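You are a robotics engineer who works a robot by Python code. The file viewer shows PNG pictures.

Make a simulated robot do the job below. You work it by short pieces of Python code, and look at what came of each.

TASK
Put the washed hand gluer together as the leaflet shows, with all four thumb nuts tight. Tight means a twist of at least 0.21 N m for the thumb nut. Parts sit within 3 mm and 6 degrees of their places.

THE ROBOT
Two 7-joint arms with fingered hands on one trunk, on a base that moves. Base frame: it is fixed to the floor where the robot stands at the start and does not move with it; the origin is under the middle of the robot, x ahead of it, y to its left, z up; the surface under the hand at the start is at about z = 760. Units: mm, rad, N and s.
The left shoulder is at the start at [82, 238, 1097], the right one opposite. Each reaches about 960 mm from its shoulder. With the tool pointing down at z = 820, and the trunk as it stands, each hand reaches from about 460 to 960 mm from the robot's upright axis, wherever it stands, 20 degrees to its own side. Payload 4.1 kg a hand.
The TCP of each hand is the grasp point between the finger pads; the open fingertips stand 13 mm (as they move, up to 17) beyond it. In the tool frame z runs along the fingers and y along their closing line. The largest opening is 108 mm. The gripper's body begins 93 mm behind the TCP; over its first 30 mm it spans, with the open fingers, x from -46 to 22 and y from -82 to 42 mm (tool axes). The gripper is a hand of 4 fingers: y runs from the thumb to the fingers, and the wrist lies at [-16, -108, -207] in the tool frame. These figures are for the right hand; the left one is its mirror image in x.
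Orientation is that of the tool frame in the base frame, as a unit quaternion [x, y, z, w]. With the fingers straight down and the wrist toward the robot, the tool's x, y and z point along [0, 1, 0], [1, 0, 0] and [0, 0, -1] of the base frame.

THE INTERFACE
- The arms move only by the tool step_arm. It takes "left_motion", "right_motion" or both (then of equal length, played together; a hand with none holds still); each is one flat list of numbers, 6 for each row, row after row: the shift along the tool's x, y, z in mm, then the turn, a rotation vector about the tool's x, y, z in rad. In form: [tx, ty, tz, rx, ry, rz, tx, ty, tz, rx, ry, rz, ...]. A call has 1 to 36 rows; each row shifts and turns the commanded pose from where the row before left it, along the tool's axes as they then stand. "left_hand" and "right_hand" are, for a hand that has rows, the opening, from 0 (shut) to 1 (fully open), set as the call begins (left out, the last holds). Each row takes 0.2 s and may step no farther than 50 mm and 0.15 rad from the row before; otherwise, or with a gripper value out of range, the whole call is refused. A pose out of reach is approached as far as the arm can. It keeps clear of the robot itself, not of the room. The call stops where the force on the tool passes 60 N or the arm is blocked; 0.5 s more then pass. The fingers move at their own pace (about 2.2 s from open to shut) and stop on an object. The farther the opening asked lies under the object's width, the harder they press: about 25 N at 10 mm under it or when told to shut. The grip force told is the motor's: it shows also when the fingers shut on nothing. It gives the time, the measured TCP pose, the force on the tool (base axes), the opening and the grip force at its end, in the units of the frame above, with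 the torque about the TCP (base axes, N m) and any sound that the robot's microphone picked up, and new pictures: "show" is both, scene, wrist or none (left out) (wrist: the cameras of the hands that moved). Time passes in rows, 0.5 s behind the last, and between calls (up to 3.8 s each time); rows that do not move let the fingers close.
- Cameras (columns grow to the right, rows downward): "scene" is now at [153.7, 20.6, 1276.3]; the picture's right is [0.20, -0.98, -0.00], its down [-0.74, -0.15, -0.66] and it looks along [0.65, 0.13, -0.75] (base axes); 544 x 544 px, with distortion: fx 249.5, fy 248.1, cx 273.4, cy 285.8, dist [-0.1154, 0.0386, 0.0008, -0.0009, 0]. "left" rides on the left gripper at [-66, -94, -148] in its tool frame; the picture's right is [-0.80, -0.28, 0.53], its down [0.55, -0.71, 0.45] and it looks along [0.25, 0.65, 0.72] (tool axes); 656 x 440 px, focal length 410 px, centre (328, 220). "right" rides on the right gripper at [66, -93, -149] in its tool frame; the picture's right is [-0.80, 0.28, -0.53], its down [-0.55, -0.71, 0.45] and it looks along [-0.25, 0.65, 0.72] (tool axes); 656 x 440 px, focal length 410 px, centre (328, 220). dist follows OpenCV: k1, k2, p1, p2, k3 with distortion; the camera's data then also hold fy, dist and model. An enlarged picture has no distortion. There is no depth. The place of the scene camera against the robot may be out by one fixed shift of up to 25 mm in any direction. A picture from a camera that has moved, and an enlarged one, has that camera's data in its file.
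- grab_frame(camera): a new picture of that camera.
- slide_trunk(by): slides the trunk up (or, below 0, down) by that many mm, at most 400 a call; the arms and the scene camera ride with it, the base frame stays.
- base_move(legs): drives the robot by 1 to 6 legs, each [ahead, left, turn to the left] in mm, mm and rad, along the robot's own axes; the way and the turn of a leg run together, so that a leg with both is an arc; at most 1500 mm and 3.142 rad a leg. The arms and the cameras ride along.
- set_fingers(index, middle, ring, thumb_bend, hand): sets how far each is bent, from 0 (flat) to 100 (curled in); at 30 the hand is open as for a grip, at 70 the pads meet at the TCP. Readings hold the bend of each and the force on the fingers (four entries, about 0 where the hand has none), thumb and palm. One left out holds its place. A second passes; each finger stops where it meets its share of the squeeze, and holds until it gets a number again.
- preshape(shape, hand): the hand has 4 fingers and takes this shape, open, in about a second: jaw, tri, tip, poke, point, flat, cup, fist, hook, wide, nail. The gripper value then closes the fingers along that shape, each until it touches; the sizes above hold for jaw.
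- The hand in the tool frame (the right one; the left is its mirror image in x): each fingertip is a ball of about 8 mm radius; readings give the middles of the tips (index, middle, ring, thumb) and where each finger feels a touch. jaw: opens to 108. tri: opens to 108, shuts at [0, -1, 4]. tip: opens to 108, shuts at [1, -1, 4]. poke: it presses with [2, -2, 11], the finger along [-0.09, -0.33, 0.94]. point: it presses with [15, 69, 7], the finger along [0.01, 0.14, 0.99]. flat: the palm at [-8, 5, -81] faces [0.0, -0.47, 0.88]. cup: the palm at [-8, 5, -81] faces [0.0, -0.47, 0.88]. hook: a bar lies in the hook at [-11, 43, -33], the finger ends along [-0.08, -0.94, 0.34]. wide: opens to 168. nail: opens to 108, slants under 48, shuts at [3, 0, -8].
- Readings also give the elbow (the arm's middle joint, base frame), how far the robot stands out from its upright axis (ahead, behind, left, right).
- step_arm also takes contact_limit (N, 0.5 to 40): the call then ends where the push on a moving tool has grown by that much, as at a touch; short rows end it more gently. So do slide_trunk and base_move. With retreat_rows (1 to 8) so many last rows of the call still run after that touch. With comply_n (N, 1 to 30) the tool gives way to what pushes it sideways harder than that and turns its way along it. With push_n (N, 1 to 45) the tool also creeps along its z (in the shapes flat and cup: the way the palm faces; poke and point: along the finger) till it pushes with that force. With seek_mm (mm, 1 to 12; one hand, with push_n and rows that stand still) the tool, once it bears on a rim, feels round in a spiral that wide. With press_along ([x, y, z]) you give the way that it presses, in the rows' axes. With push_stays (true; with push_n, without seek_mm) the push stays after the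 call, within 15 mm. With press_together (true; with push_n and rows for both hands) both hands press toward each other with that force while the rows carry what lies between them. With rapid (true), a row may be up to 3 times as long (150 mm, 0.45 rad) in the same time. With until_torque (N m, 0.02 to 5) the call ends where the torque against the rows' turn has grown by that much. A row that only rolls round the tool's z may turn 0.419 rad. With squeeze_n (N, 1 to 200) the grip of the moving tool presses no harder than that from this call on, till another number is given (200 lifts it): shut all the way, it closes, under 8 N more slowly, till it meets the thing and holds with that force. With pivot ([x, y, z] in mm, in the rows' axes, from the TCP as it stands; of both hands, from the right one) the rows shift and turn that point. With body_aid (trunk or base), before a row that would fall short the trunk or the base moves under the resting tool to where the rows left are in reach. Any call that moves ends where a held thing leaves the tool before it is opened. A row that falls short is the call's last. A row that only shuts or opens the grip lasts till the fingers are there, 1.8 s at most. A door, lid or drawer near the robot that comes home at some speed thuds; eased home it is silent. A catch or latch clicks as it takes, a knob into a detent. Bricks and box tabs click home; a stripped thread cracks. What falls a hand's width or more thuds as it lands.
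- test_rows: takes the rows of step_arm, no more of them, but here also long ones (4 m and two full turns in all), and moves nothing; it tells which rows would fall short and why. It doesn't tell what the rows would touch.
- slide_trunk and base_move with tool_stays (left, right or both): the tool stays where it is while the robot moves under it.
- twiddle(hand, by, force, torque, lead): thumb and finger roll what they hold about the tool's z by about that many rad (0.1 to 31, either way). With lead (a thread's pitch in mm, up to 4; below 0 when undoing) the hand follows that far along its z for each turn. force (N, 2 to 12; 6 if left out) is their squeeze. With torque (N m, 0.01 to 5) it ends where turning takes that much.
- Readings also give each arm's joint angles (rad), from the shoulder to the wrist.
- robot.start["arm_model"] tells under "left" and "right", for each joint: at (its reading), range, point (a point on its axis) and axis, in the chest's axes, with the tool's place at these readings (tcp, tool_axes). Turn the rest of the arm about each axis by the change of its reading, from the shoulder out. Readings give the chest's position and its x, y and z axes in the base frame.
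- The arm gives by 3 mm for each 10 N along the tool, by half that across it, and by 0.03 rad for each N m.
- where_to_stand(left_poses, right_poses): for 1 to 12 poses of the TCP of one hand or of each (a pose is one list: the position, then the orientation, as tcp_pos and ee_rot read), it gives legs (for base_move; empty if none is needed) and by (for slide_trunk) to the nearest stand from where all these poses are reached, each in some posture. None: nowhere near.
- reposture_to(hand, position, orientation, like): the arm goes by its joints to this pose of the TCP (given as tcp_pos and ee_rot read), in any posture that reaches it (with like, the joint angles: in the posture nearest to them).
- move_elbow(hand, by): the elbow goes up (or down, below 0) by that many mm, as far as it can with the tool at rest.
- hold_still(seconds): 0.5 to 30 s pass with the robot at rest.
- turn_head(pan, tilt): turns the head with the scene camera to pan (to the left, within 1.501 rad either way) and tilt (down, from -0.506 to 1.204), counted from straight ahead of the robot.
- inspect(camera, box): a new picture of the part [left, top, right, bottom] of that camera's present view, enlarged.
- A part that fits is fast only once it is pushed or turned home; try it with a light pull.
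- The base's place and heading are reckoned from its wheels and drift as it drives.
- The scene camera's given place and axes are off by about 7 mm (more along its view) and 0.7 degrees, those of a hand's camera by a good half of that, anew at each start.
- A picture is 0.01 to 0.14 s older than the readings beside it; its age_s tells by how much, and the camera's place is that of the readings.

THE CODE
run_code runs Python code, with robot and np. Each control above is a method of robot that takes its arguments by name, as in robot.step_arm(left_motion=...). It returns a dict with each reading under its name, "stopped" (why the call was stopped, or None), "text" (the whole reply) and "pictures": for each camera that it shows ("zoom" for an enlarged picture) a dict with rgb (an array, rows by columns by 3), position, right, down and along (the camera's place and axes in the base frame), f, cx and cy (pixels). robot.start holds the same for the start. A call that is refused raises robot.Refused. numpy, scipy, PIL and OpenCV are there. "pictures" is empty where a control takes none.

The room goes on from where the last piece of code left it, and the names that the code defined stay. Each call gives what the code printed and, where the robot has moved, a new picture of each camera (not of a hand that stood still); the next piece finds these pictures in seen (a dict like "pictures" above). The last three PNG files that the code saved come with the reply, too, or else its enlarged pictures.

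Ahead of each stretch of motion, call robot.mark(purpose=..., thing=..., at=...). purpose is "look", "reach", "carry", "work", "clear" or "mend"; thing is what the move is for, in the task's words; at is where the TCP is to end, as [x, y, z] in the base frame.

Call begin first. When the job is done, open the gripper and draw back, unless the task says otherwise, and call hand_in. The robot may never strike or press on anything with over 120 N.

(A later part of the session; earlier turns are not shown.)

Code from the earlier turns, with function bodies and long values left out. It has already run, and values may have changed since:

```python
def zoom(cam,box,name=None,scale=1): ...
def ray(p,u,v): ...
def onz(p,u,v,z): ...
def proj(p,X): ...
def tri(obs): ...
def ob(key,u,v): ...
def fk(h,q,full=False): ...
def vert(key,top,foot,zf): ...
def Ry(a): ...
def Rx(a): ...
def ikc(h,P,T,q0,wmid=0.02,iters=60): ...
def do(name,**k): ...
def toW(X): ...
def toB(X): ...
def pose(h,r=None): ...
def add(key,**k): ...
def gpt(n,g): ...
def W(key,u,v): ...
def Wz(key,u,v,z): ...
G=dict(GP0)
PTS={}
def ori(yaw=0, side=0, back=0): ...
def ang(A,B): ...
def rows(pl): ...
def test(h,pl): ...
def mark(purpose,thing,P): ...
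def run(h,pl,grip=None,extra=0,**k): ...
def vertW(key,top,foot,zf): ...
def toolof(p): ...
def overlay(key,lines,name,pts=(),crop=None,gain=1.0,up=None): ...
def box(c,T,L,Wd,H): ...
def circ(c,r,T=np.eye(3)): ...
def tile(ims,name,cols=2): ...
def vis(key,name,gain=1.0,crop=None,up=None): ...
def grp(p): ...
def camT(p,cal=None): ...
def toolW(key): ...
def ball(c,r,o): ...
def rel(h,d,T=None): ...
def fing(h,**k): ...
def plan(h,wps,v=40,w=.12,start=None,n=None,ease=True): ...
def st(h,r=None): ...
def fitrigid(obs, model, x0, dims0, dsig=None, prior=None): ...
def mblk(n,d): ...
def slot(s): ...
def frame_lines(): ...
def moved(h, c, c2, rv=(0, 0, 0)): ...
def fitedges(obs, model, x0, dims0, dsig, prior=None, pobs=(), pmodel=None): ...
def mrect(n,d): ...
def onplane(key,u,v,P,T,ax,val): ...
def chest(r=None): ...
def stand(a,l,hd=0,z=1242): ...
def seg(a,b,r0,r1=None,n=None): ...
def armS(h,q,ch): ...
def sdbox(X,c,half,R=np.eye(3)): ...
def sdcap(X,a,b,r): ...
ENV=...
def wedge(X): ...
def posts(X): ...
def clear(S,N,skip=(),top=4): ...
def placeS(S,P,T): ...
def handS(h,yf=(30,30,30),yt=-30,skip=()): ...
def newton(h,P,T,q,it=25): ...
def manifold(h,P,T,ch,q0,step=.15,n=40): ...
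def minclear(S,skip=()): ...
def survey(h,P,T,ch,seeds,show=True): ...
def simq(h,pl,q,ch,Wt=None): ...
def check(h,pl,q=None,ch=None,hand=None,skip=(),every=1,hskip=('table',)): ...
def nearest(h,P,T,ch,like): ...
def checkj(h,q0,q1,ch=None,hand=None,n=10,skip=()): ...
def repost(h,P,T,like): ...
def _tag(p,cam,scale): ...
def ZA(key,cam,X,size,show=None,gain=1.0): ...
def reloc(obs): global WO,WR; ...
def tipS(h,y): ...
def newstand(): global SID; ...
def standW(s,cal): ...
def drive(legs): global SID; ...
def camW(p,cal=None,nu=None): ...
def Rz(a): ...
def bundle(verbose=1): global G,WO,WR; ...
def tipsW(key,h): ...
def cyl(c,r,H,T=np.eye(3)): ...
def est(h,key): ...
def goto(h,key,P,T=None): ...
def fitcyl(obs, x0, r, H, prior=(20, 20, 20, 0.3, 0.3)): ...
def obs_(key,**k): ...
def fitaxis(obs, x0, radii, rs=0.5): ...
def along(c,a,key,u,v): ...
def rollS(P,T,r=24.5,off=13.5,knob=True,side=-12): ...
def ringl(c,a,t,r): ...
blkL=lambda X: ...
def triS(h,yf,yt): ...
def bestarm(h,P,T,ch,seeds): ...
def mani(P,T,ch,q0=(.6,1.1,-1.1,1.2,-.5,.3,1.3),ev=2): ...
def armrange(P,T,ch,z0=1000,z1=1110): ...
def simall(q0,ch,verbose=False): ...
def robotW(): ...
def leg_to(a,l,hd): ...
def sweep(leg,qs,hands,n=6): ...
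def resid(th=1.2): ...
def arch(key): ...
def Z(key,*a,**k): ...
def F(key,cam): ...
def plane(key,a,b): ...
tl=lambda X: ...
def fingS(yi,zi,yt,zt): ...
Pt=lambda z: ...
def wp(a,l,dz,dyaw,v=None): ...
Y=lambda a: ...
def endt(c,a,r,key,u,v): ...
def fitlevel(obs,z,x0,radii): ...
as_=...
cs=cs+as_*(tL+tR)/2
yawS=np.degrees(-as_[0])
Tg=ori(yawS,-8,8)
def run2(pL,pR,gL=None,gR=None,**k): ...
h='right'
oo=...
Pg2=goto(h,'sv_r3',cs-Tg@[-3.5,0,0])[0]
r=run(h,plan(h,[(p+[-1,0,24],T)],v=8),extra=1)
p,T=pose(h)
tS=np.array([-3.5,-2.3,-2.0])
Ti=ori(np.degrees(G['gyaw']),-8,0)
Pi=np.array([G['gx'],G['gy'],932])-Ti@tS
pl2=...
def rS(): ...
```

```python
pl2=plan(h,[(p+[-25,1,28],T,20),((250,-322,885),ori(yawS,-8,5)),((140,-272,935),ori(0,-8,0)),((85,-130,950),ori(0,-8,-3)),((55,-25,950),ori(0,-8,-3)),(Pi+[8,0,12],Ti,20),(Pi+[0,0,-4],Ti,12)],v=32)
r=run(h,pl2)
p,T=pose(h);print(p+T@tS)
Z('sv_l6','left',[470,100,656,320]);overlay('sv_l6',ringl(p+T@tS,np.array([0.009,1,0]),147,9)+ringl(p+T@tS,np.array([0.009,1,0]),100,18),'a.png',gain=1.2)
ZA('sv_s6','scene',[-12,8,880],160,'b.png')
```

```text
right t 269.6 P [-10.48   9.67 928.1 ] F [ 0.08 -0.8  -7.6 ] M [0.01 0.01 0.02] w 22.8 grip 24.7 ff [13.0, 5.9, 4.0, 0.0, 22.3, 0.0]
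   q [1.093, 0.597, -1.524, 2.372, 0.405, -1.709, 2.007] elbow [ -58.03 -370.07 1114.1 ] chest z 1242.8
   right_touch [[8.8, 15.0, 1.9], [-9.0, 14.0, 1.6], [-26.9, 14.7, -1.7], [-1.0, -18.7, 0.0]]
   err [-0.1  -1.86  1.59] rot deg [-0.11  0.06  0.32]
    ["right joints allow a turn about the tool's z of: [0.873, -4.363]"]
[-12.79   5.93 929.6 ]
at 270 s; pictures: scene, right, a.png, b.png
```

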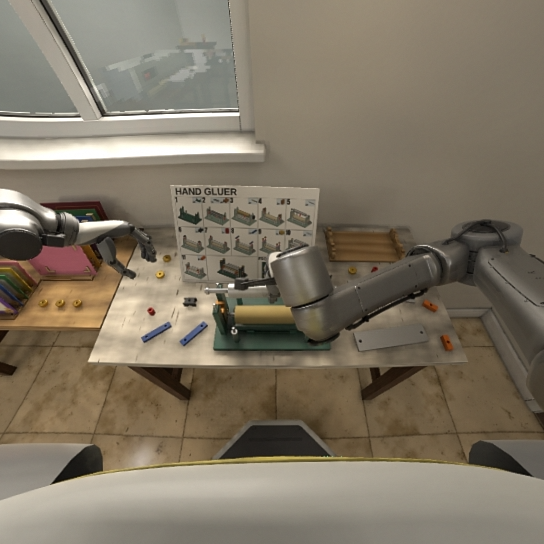

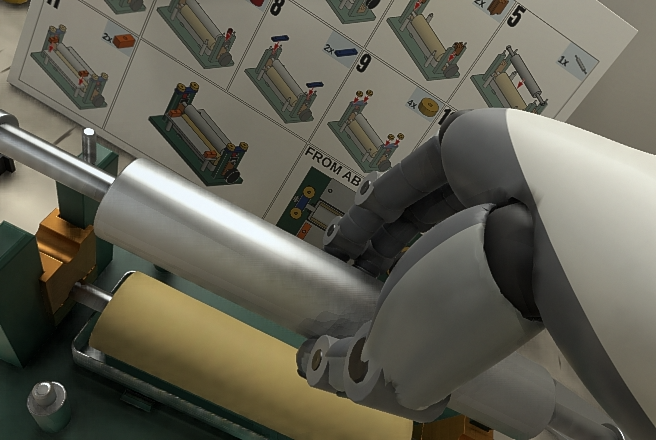

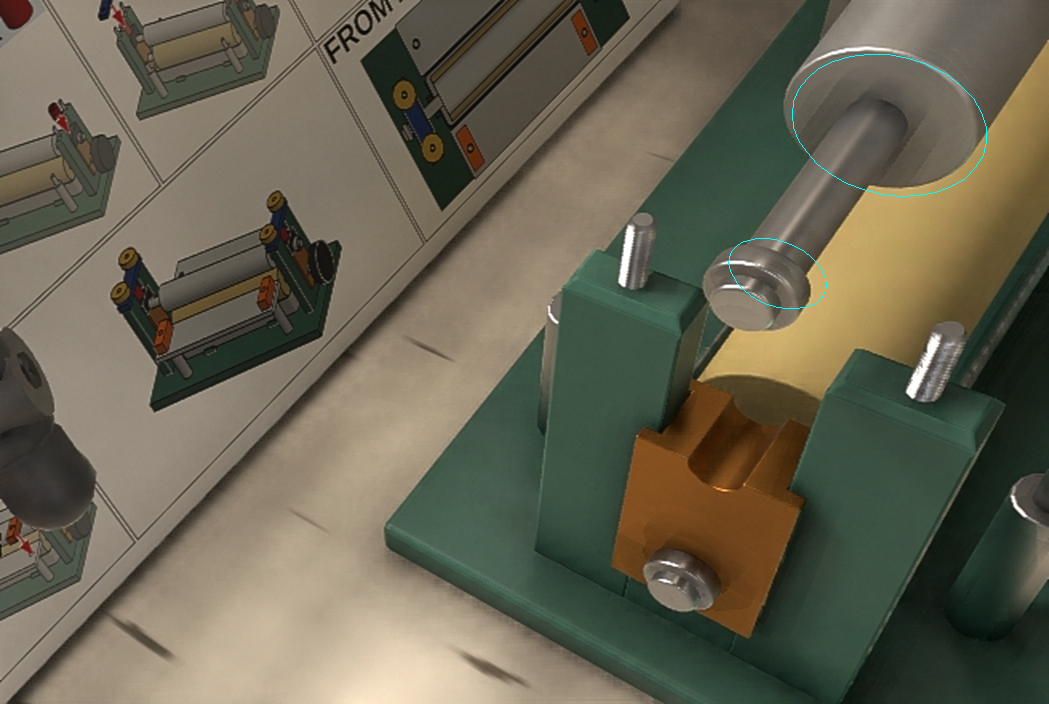

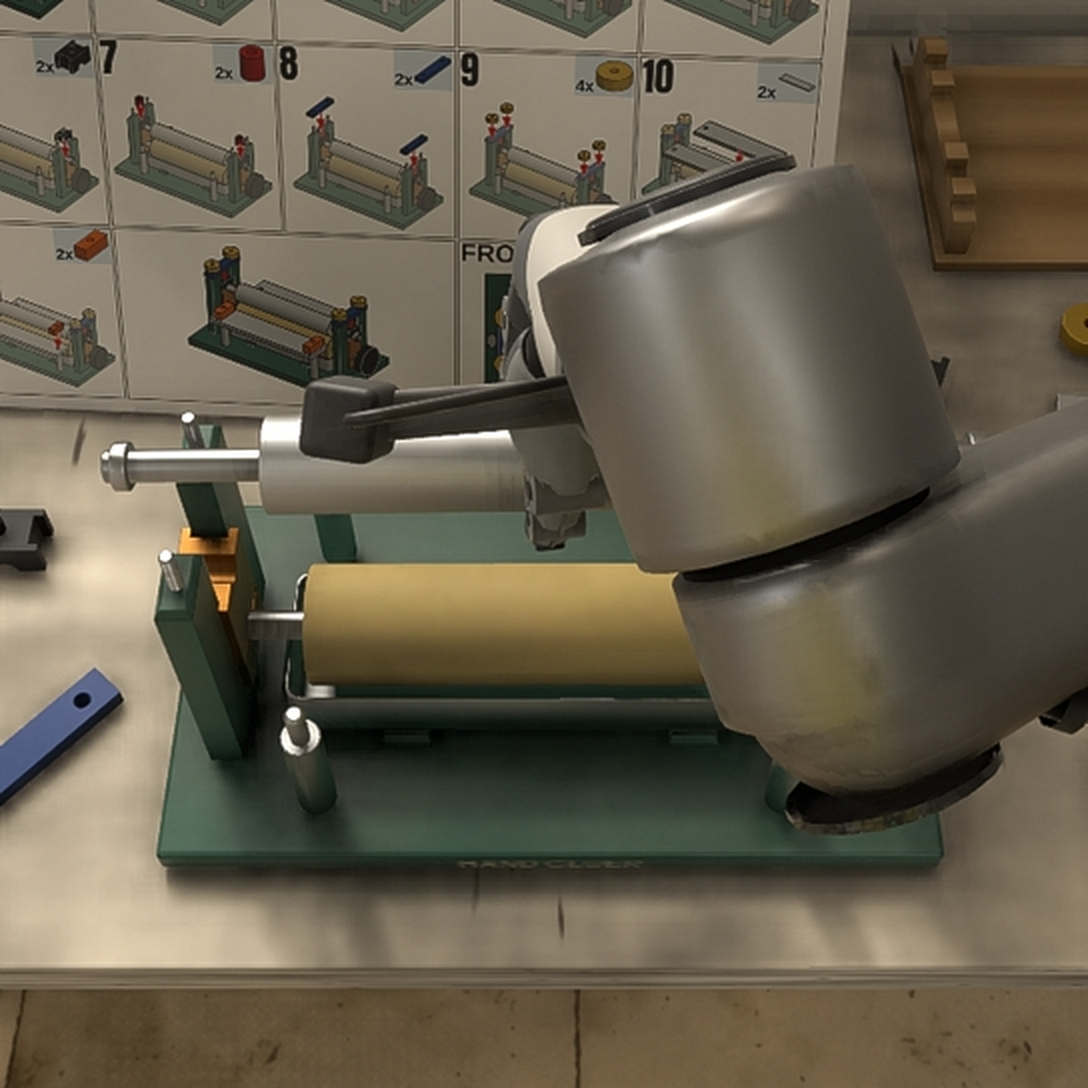

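```python
Z('sv_r6','right',[0,100,330,321],'a.png');Z('sv_r7','right',[430,290,656,440],'b.png',gain=1.5)
ZA('sv_s7','scene',[-12,110,900],60,'c.png')
```

```text
at 270 s; pictures: a.png, b.png, c.png
```

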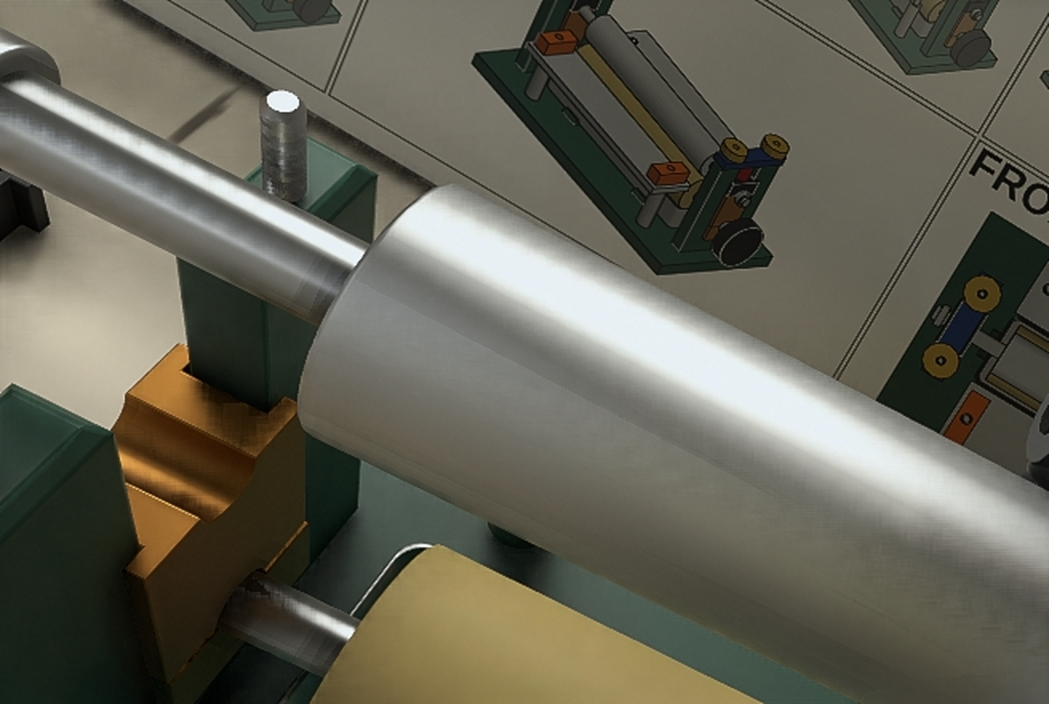

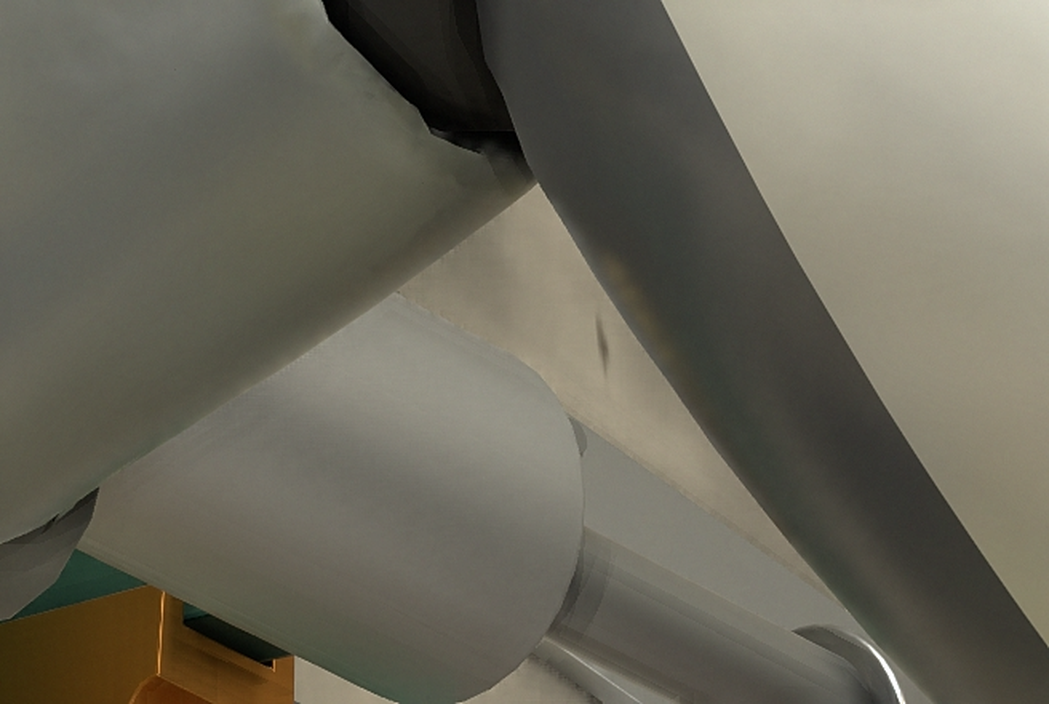

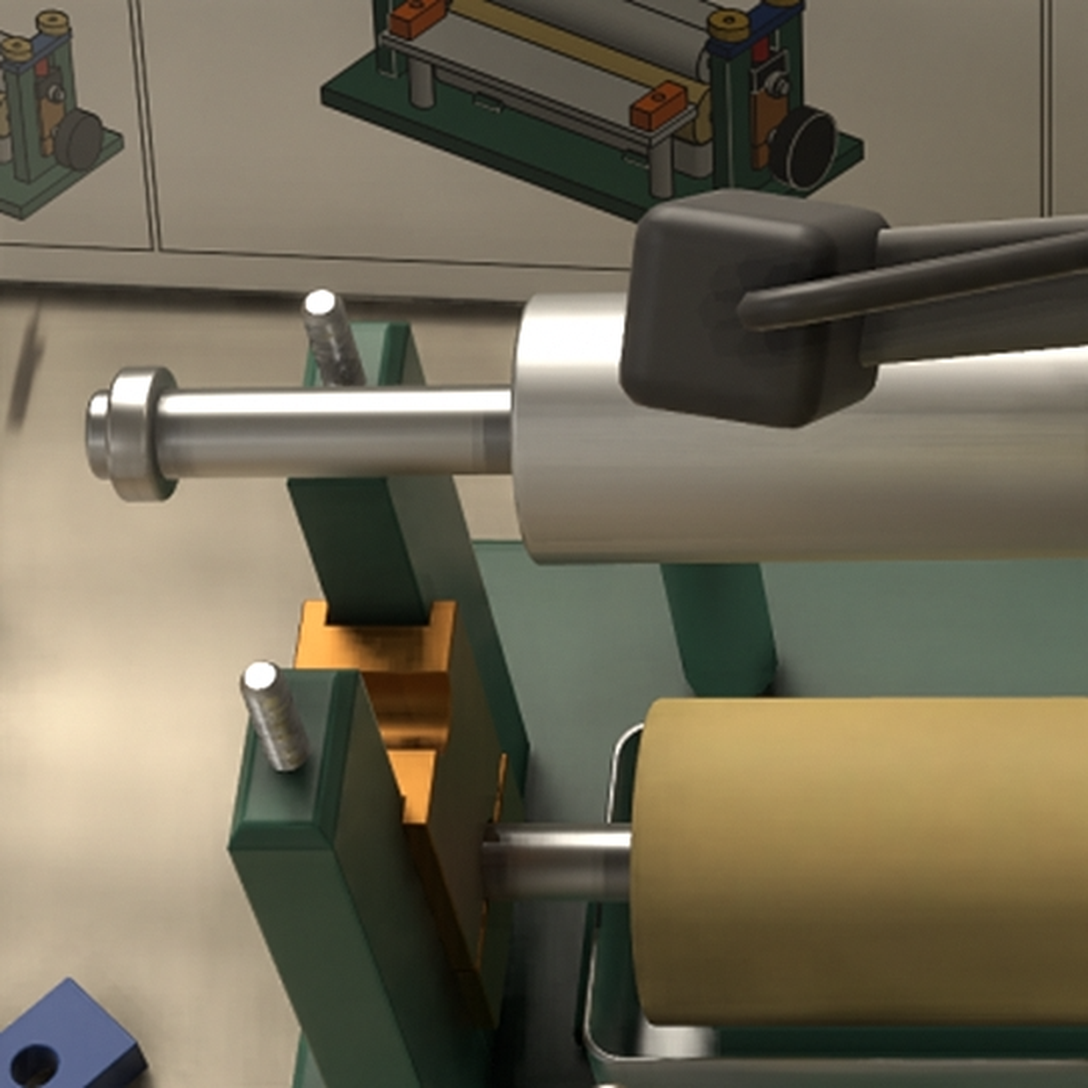

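```python
add('sv_s7',stud_LB=(320,302),stud_LF=(261,675),pcham_LFo=(229,849),pcham_LFi=(333,851));add('sv_s6',pin_LF=(293,713),b2b=(82,699))
add('sv_l6',stud_LB=(643,219),stud_LF=(950,328),pcham_LFo=(977,455),picham_LBo=(681,335),pcham_LBo=(562,291),pfoot_LBo=(535,551),pcham_LFi=(1005,405))
add('sv_r6',stud_LB=(283,101),pcham_LBi=(376,175),pfoot_LBi=(359,509),picham_LFi=(112,432));F('sv_r8','right');add('sv_r8',pin_LF=(42,389))
bundle(1)
oo=[('sv_s7',0,[(545,294),(610,294),(550,564),(1080,559)]),('sv_s7',1,[(185,388),(500,386),(185,478),(500,474)]),('sv_s6',0,[(500,511)]),
('sv_r6',0,[(465,186),(1020,474),(320,440),(850,699)]),('sv_r6',1,[(70,93),(365,243),(10,171),(315,323)]),('sv_r7',0,[(405,294),(500,349),(90,555),(370,690)]),('sv_r7',1,[(590,530),(790,630)]),
('sv_l6',0,[(800,68),(843,0),(985,143),(1049,28)]),('sv_l6',1,[(760,233),(835,124),(815,257),(880,164)])]
cy,ay=fitaxis(oo,[-12,8,930],[18,6],.2)
print('ends',endt(cy,ay,18,'sv_s7',513,425),endt(cy,ay,18,'sv_r6',335,295),endt(cy,ay,18,'sv_r7',582,520),endt(cy,ay,18,'sv_l6',880,47),'collar in',endt(cy,ay,9,'sv_s7',158,430),'face',along(cy,ay,'sv_l6',743,311))
```

```text
d5 [ 0.16 -1.38  3.  ] +- [0.41 0.56 0.84]
{'gx': -12.7, 'gy': 7.8, 'gyaw': -0.0095, 'zb': 775.9, 'sz': 918.7} rms 0.28
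axis [ -9.86   8.   930.24] yaw,tilt deg [ 0.36 -0.13] radii [18.16  5.76] sd [0.39 0.64] [0.21 0.34] res [-0.36 -0.46 -0.22 -0.03  0.16 -0.07  0.23  0.2  -0.57 -0.07  0.26 -0.12  0.2   0.1   0.16 -0.11 -0.08  0.3  -0.17  0.34  0.33 -0.11  0.08 -0.34  1.02  1.03
 -0.78 -0.58 -0.02 -0.3  -0.22]
ends 100.31371850522319 100.64900805381247 -102.0826351575926 98.57502712308874 collar in 148.06687413262316 face 157.8884747951484
at 270 s; pictures: none, as the robot has not moved
```

```python
P1,T1=moved(h,cy+ay*.1,[G['gx'],G['gy'],915],(.1,0,-.9))
mark('carry','steel roller',P1+[0,0,-56])
r=run(h,plan(h,[(P1,T1,10),(P1+[0,0,-43],T1)],v=12))
Z('sv_l7','left',[500,180,620,280],'a.png',gain=1.2);Z('sv_r9','right',[480,330,656,440],'b.png',gain=1.5)
```

```text
right t 271.5 P [-12.57   7.76 870.3 ] F [ 0.36  0.06 -8.3 ] M [ 0.02 -0.02  0.02] w 23.3 grip 25.5 ff [12.8, 6.1, 3.8, 0.0, 21.8, 0.0]
   q [1.011, 0.578, -1.611, 2.279, 0.274, -1.635, 2.026] elbow [ -73.44 -372.33 1079.9 ] chest z 1241.5
   right_touch [[8.5, 15.3, 2.4], [-8.5, 14.8, 1.5], [-27.1, 14.7, -2.8], [-1.8, -19.4, -1.5]]
   err [ 0.8  -1.68  0.44] rot deg [ 0.32  0.07 -0.24]
    ["right joints allow a turn about the tool's z of: [0.873, -4.887]"]
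at 272 s; pictures: scene, right, a.png, b.png
```

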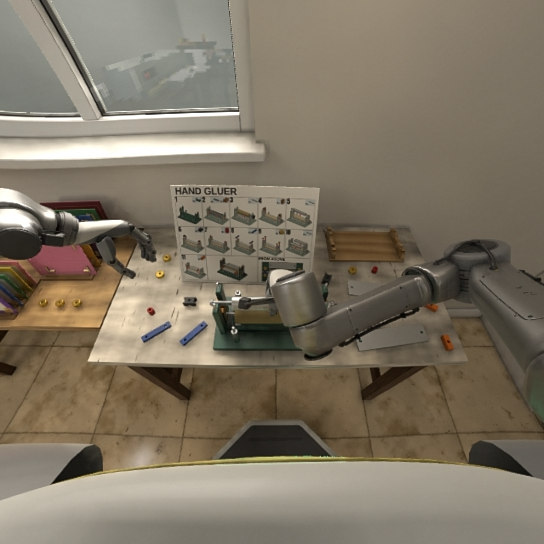

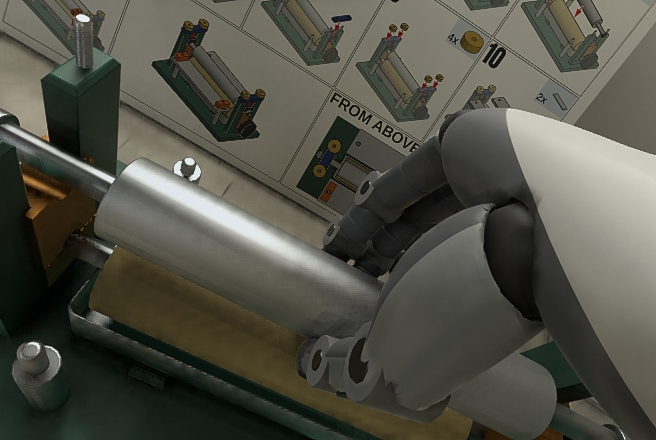

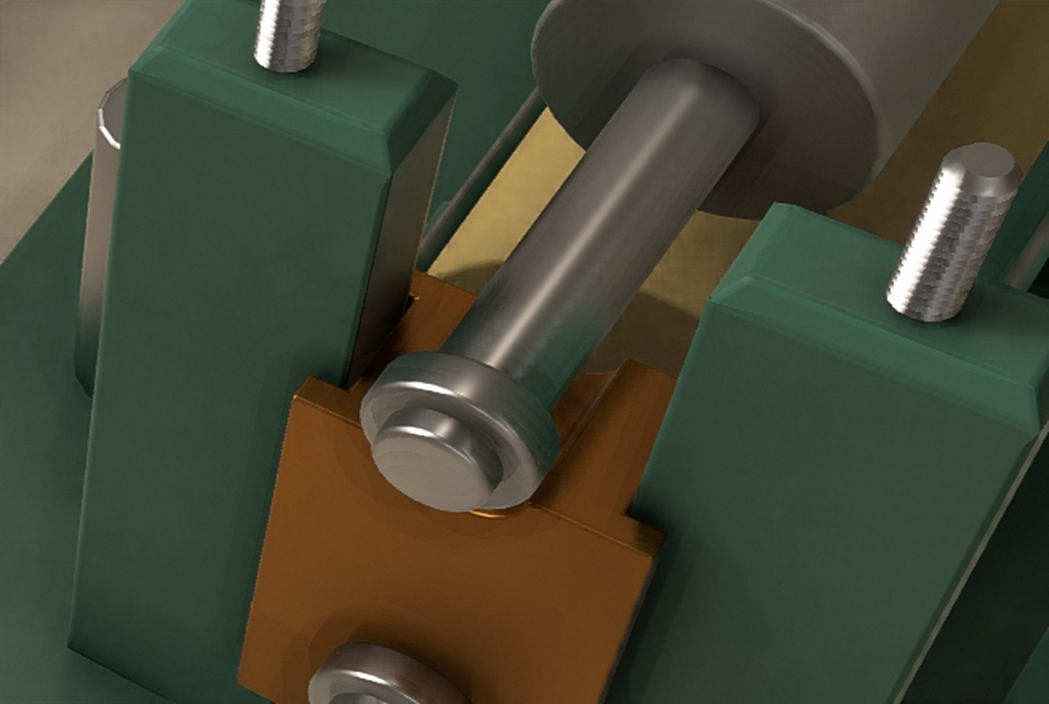

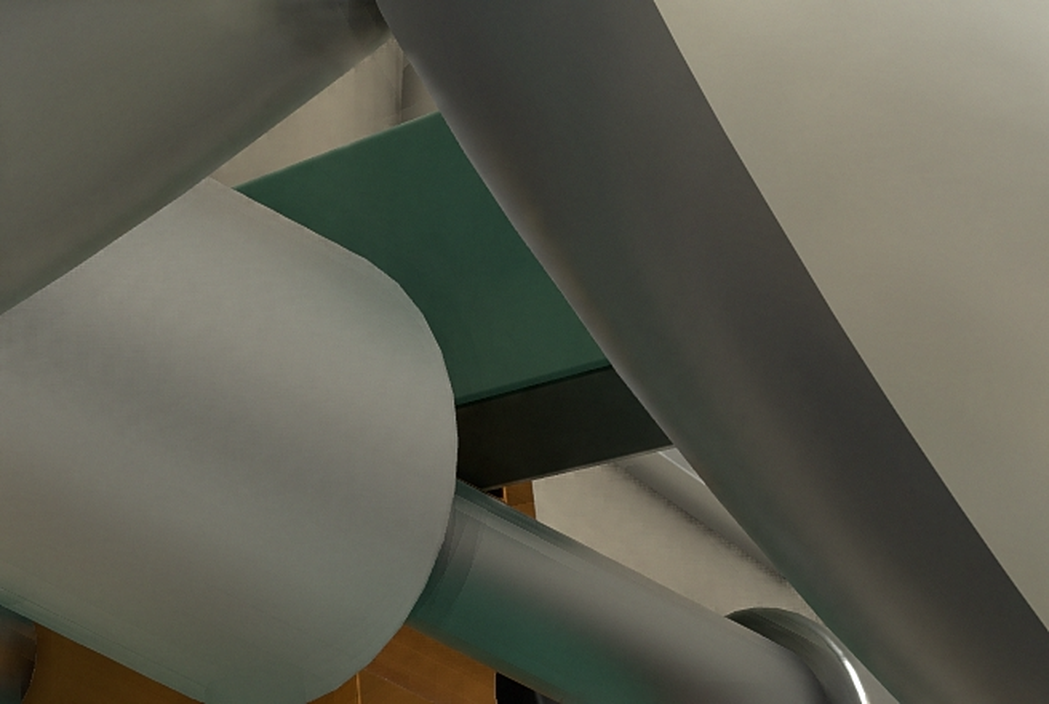

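```python
ZA('sv_s8','scene',[-12,125,872],45);c_=np.array([G['gx'],G['gy'],872.]);a_=np.array([.0095,1,0])
overlay('sv_s8',ringl(c_,a_,148,9)+ringl(c_,a_,100.5,18)+box(np.r_[slot('L'),814.6],Rz(G['gyaw']),37.4,22.3,44.6),'a.png',pts=[gpt('stud_LF',G),gpt('stud_LB',G)])
overlay('sv_l7',ringl(c_,a_,148,9)+ringl(c_,a_,157.8,5)+ringl(c_,a_,100.5,18)+box(np.r_[slot('L'),814.6],Rz(G['gyaw']),37.4,22.3,44.6),'b.png',pts=[gpt('stud_LF',G)])
```

```text
at 272 s; pictures: a.png, b.png
```

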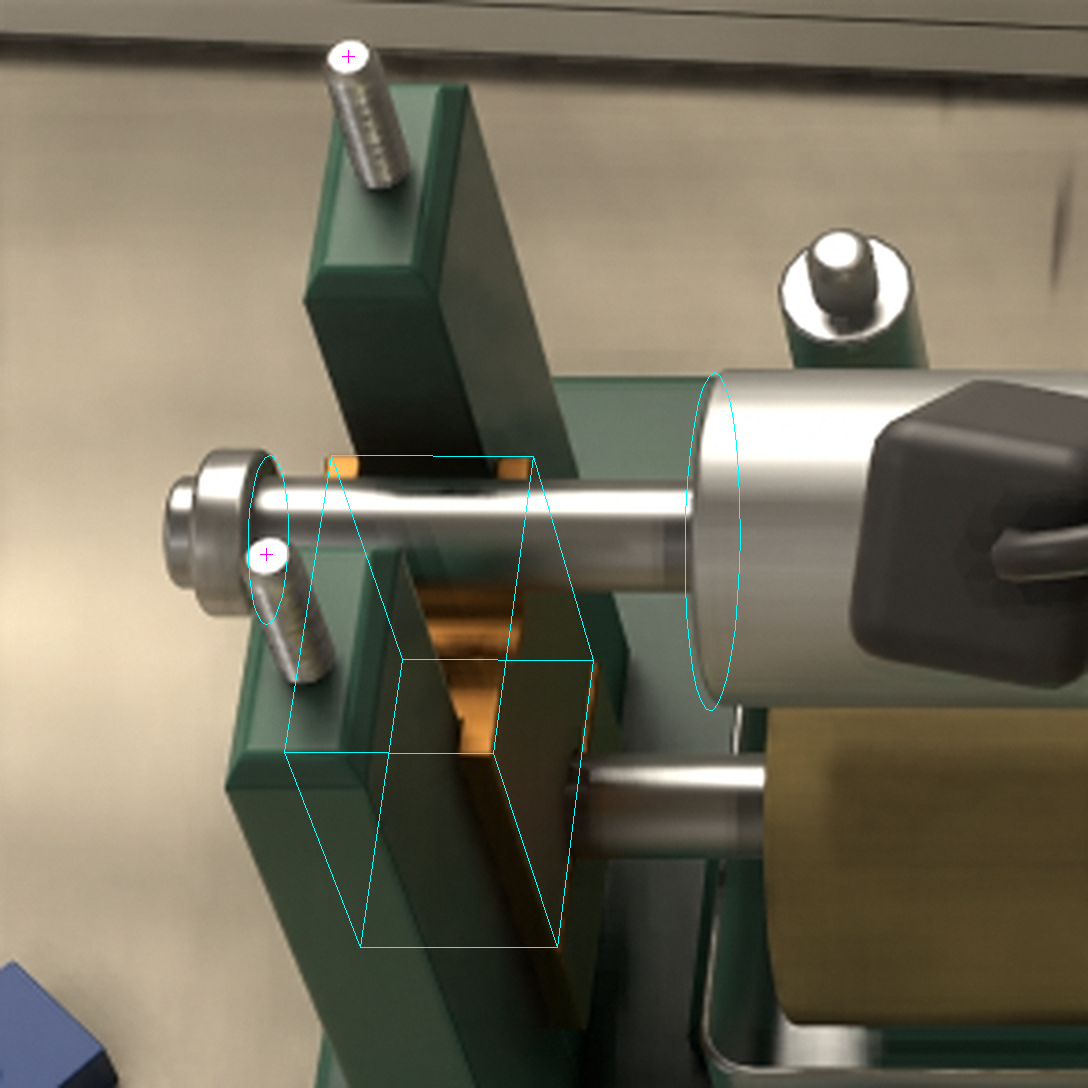

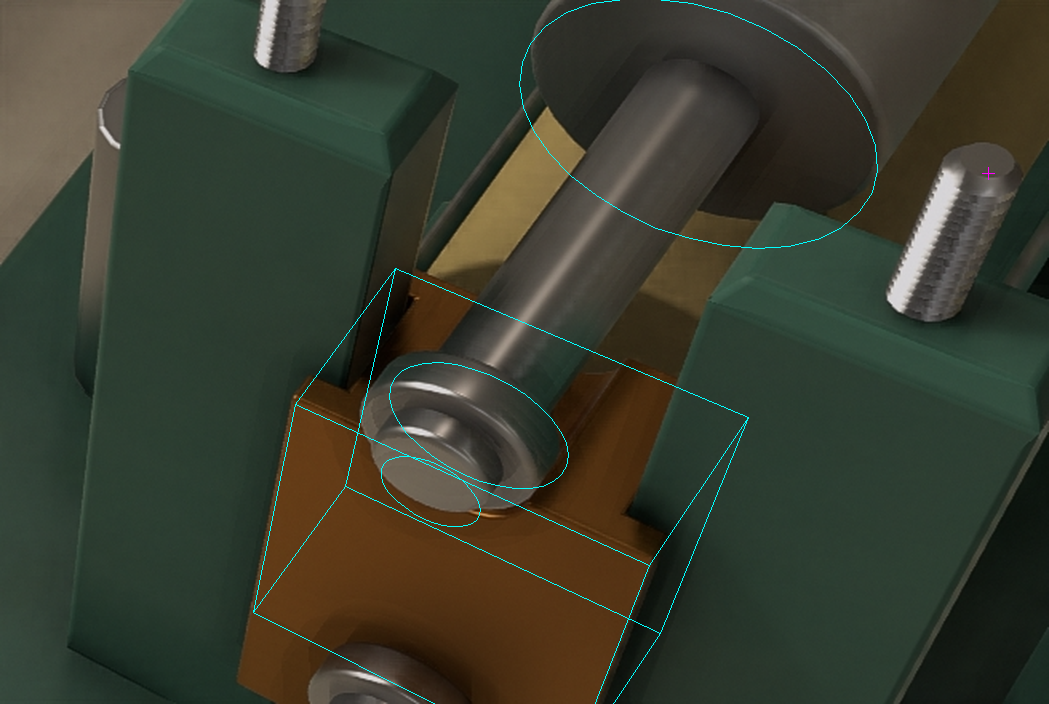

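```python
p,T=pose(h)
r=run(h,plan(h,[(p+[-.3,-.3,-17],T)],v=3.5,ease=False),contact_limit=5)
Z('sv_l8','left',[500,190,620,290],'a.png',gain=1.2);Z('sv_r10','right',[480,330,656,440],'b.png',gain=1.5)
```

```text
STOPPED: stopped in row 5 (right hand): the force on the tool changed by as much as was asked; the commanded pose now lies on the row's line, as far along as the tool got
right t 273.4 P [-13.65   7.81 855.3 ] F [ 3.51 -0.49 -7.1 ] M [0.04 0.   0.07] w 24.2 grip 24.6 ff [13.1, 6.5, 4.2, 0.0, 20.2, 0.0]
   q [0.99, 0.574, -1.634, 2.246, 0.239, -1.604, 2.028] elbow [ -79.28 -372.87 1075.5 ] chest z 1243.4
   right_touch [[9.0, 14.8, 2.4], [-9.1, 13.9, 2.1], [-27.3, 14.6, -1.4], [-0.7, -19.4, -1.2]]
   err [-0.78  0.35  2.  ] rot deg [0.04 0.16 0.01]
    ["right joints allow a turn about the tool's z of: [0.873, -5.061]", "stopped in row 5 (right hand): the force on the tool changed by as much as was asked; the commanded pose now lies on the row's line, as far along as the tool got"]
at 273 s; pictures: scene, right, a.png, b.png
```

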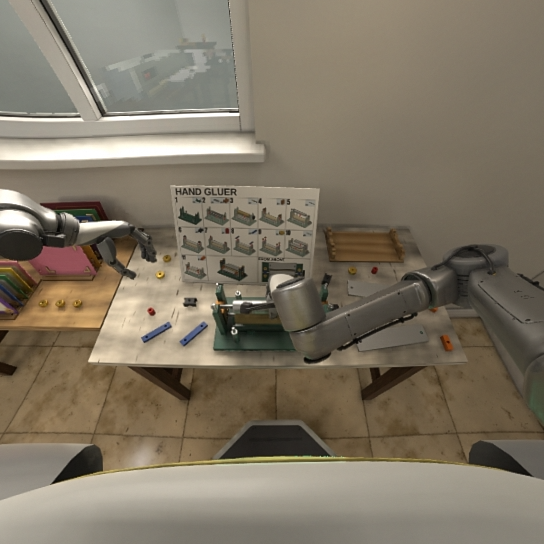

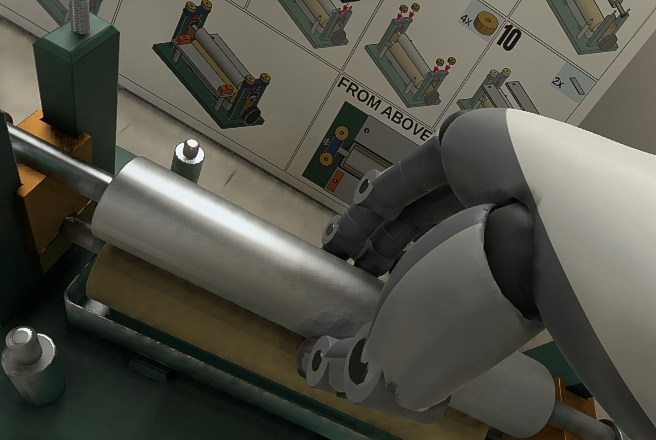

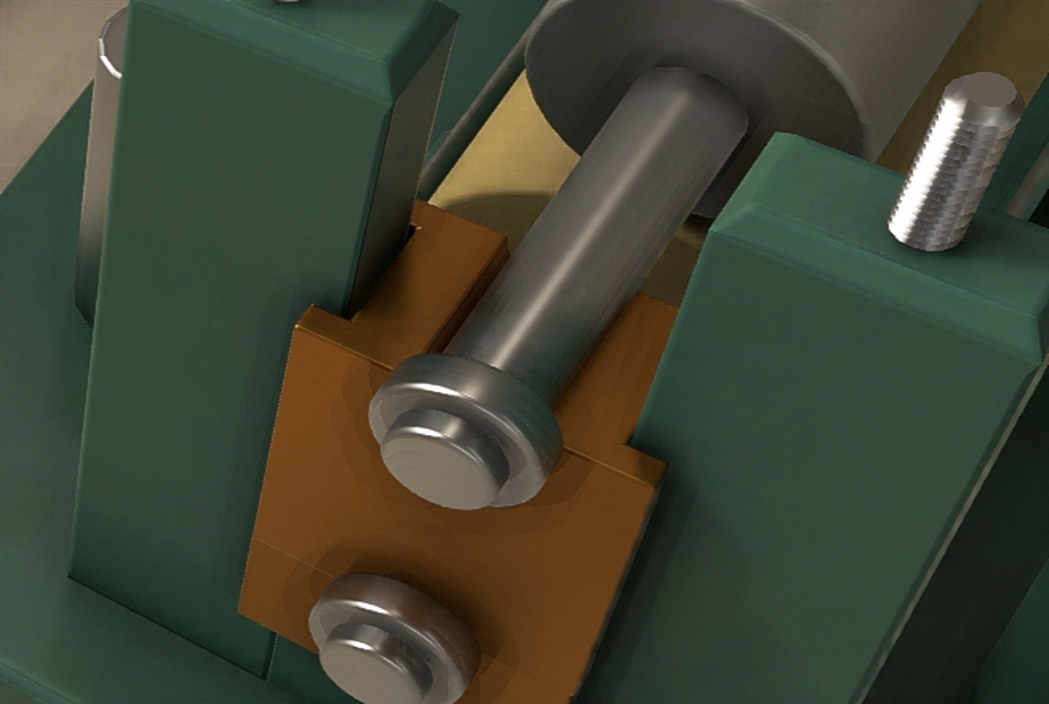

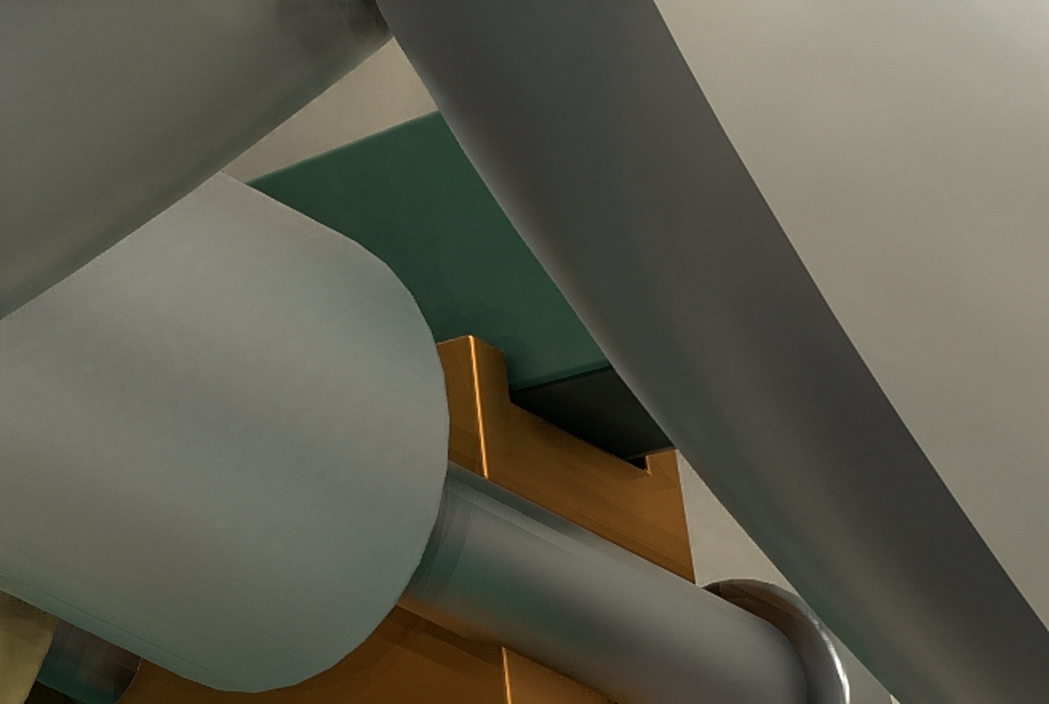

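```python
ZA('bk_l','left',[58,259,770],75,'a.png',gain=1.8)
ZA('bk_s','scene',[58,259,770],30,'b.png',gain=1.5)
overlay('sv_r2',[],'c.png',gain=2.2,up=3.2,crop=(0,80,700,560))
```

```text
at 273 s; pictures: a.png, b.png, c.png
```

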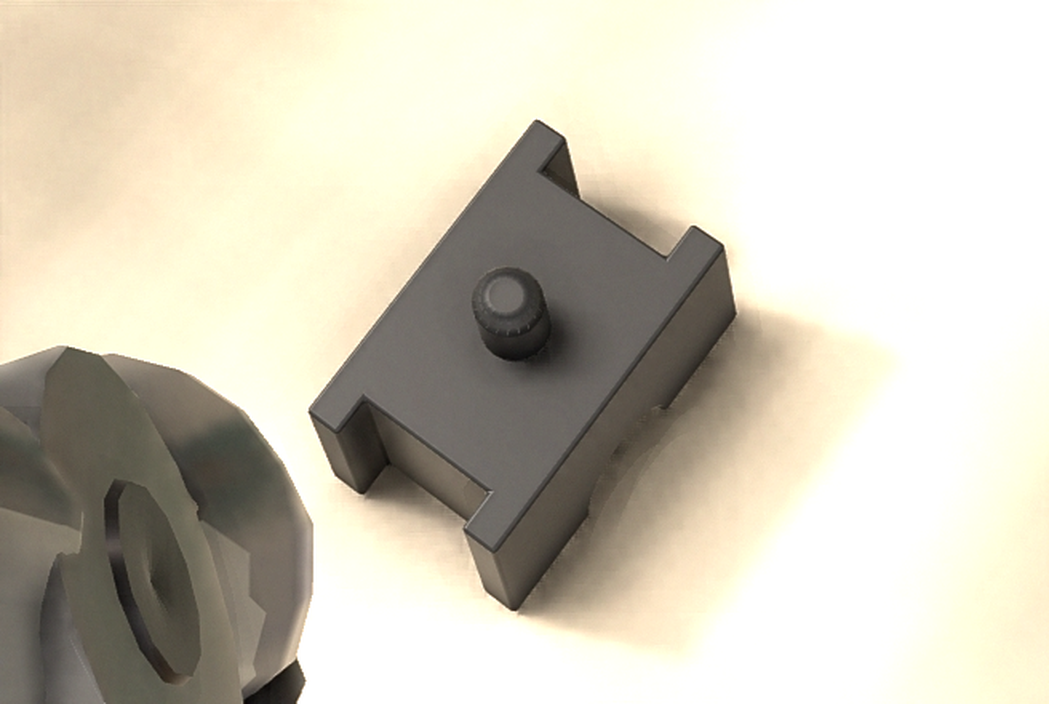

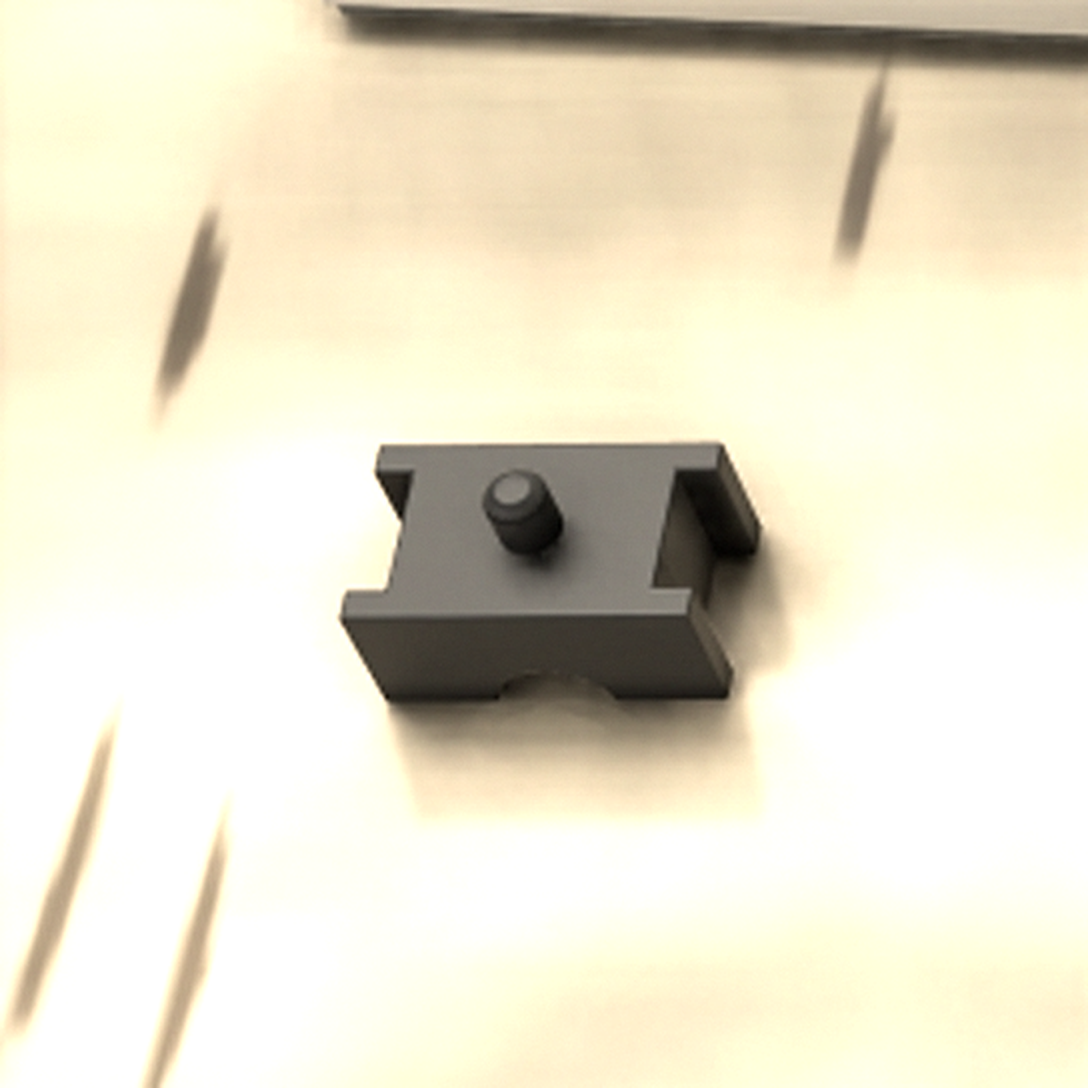

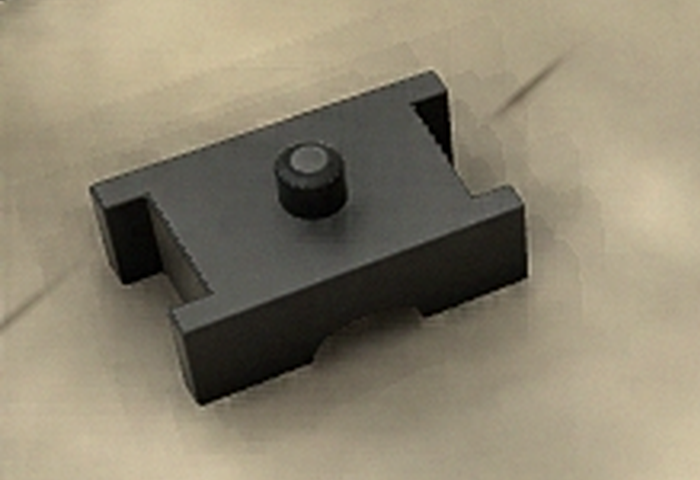

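```python
add('bk_l',blackL=(506,292));add('bk_s',blackL=(511,490));bundle(0)
o=obs_('bk_l',FLt=(496,550),FRt=(723,247),BLt=(309,412),BRt=(537,120),FLb=(514,610),FRb=(737,313))+obs_('bk_s',BLt=(380,444),BRt=(724,442),FLt=(340,617),FRt=(686,616),FLb=(388,701),FRb=(727,698))
xbL=fitrigid(o,mblk,[58,259,760,0,0,0],[22.3,37.4,15],[.2,.2,3],[20,20,.5,.003,.003,1])
o=obs_('sv_r2',FLt=(45,132.5),BLt=(217,75),BRt=(262,142),FRt=(91.5,206.5),FRb=(100,242.5),BRb=(263.5,178.5))+obs_('sv_s3',BLt=(134,972),BRt=(197,992))+obs_('v_s2',BLt=(457,229),BRt=(499,246),FRb=(473,317))
xbR=fitrigid(o,mblk,[142,-171,760,0,0,-.3],[37.4,22.3,15],[.2,.2,3],[20,20,.5,.003,.003,1]);print(PTS['blackL'],PTS['blackR'])
ENV['silver']=lambda X:np.minimum(sdcap(X,(G['gx']+.8,G['gy']+84,859),(G['gx']-.8,G['gy']-84,859),18),sdcap(X,(G['gx']+1.4,G['gy']+152,859),(G['gx']-1.4,G['gy']-152,859),6))
```

```text
pos [ 58.64 259.26 759.23] rot deg [-0.    0.02  0.16] dims [22.37 37.51 17.15] 
  sd [0.14 0.1  0.3 ] [0.16 0.17 0.26] res [0.2  0.24 0.4  0.19 0.27 0.23 0.28 0.42 0.35 0.15 0.28 0.19]
pos [ 141.65 -171.61  760.31] rot deg [ -0.04   0.06 -24.77] dims [37.39 22.09 17.47] 
  sd [0.15 0.11 0.29] [0.17 0.17 0.29] res [0.34 0.32 0.26 0.13 0.11 0.11 0.5  0.6  0.51 0.29 0.43]
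[ 58.8  259.2  784.56] [ 142.09 -171.28  784.6 ]
at 273 s; pictures: none, as the robot has not moved
```

```python
yR=np.degrees(xbR[5])+90;Hj=handS('right',(26,26,26),-26)
for bk in(0,3,6):
  for sd in(-12,-6):
    for dy in(0,3):
        T=ori(yR,sd,bk);P=np.r_[xbR[:2],772]-T@[-1,dy+2,4]
        print(bk,sd,dy,clear(placeS(Hj[0],P,T),Hj[1],('table',),3))
```

```text
0 -12 0 [(7, 'index', 'leaflet'), (22, 'middle', 'leaflet'), (23, 'palm', 'leaflet')]
0 -12 3 [(10, 'index', 'leaflet'), (24, 'middle', 'leaflet'), (26, 'palm', 'leaflet')]
0 -6 0 [(5, 'index', 'leaflet'), (18, 'middle', 'leaflet'), (24, 'palm', 'leaflet')]
0 -6 3 [(8, 'index', 'leaflet'), (20, 'middle', 'leaflet'), (27, 'palm', 'leaflet')]
3 -12 0 [(9, 'index', 'leaflet'), (24, 'middle', 'leaflet'), (29, 'palm', 'leaflet')]
3 -12 3 [(12, 'index', 'leaflet'), (25, 'middle', 'leaflet'), (31, 'palm', 'leaflet')]
3 -6 0 [(7, 'index', 'leaflet'), (20, 'middle', 'leaflet'), (29, 'palm', 'leaflet')]
3 -6 3 [(10, 'index', 'leaflet'), (22, 'middle', 'leaflet'), (32, 'palm', 'leaflet')]
6 -12 0 [(11, 'index', 'leaflet'), (25, 'middle', 'leaflet'), (34, 'palm', 'leaflet')]
6 -12 3 [(14, 'index', 'leaflet'), (27, 'middle', 'leaflet'), (37, 'palm', 'leaflet')]
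6 -6 0 [(10, 'index', 'leaflet'), (21, 'middle', 'leaflet'), (34, 'palm', 'leaflet')]
6 -6 3 [(12, 'index', 'leaflet'), (23, 'middle', 'leaflet'), (37, 'palm', 'leaflet')]
at 273 s; pictures: none, as the robot has not moved
```

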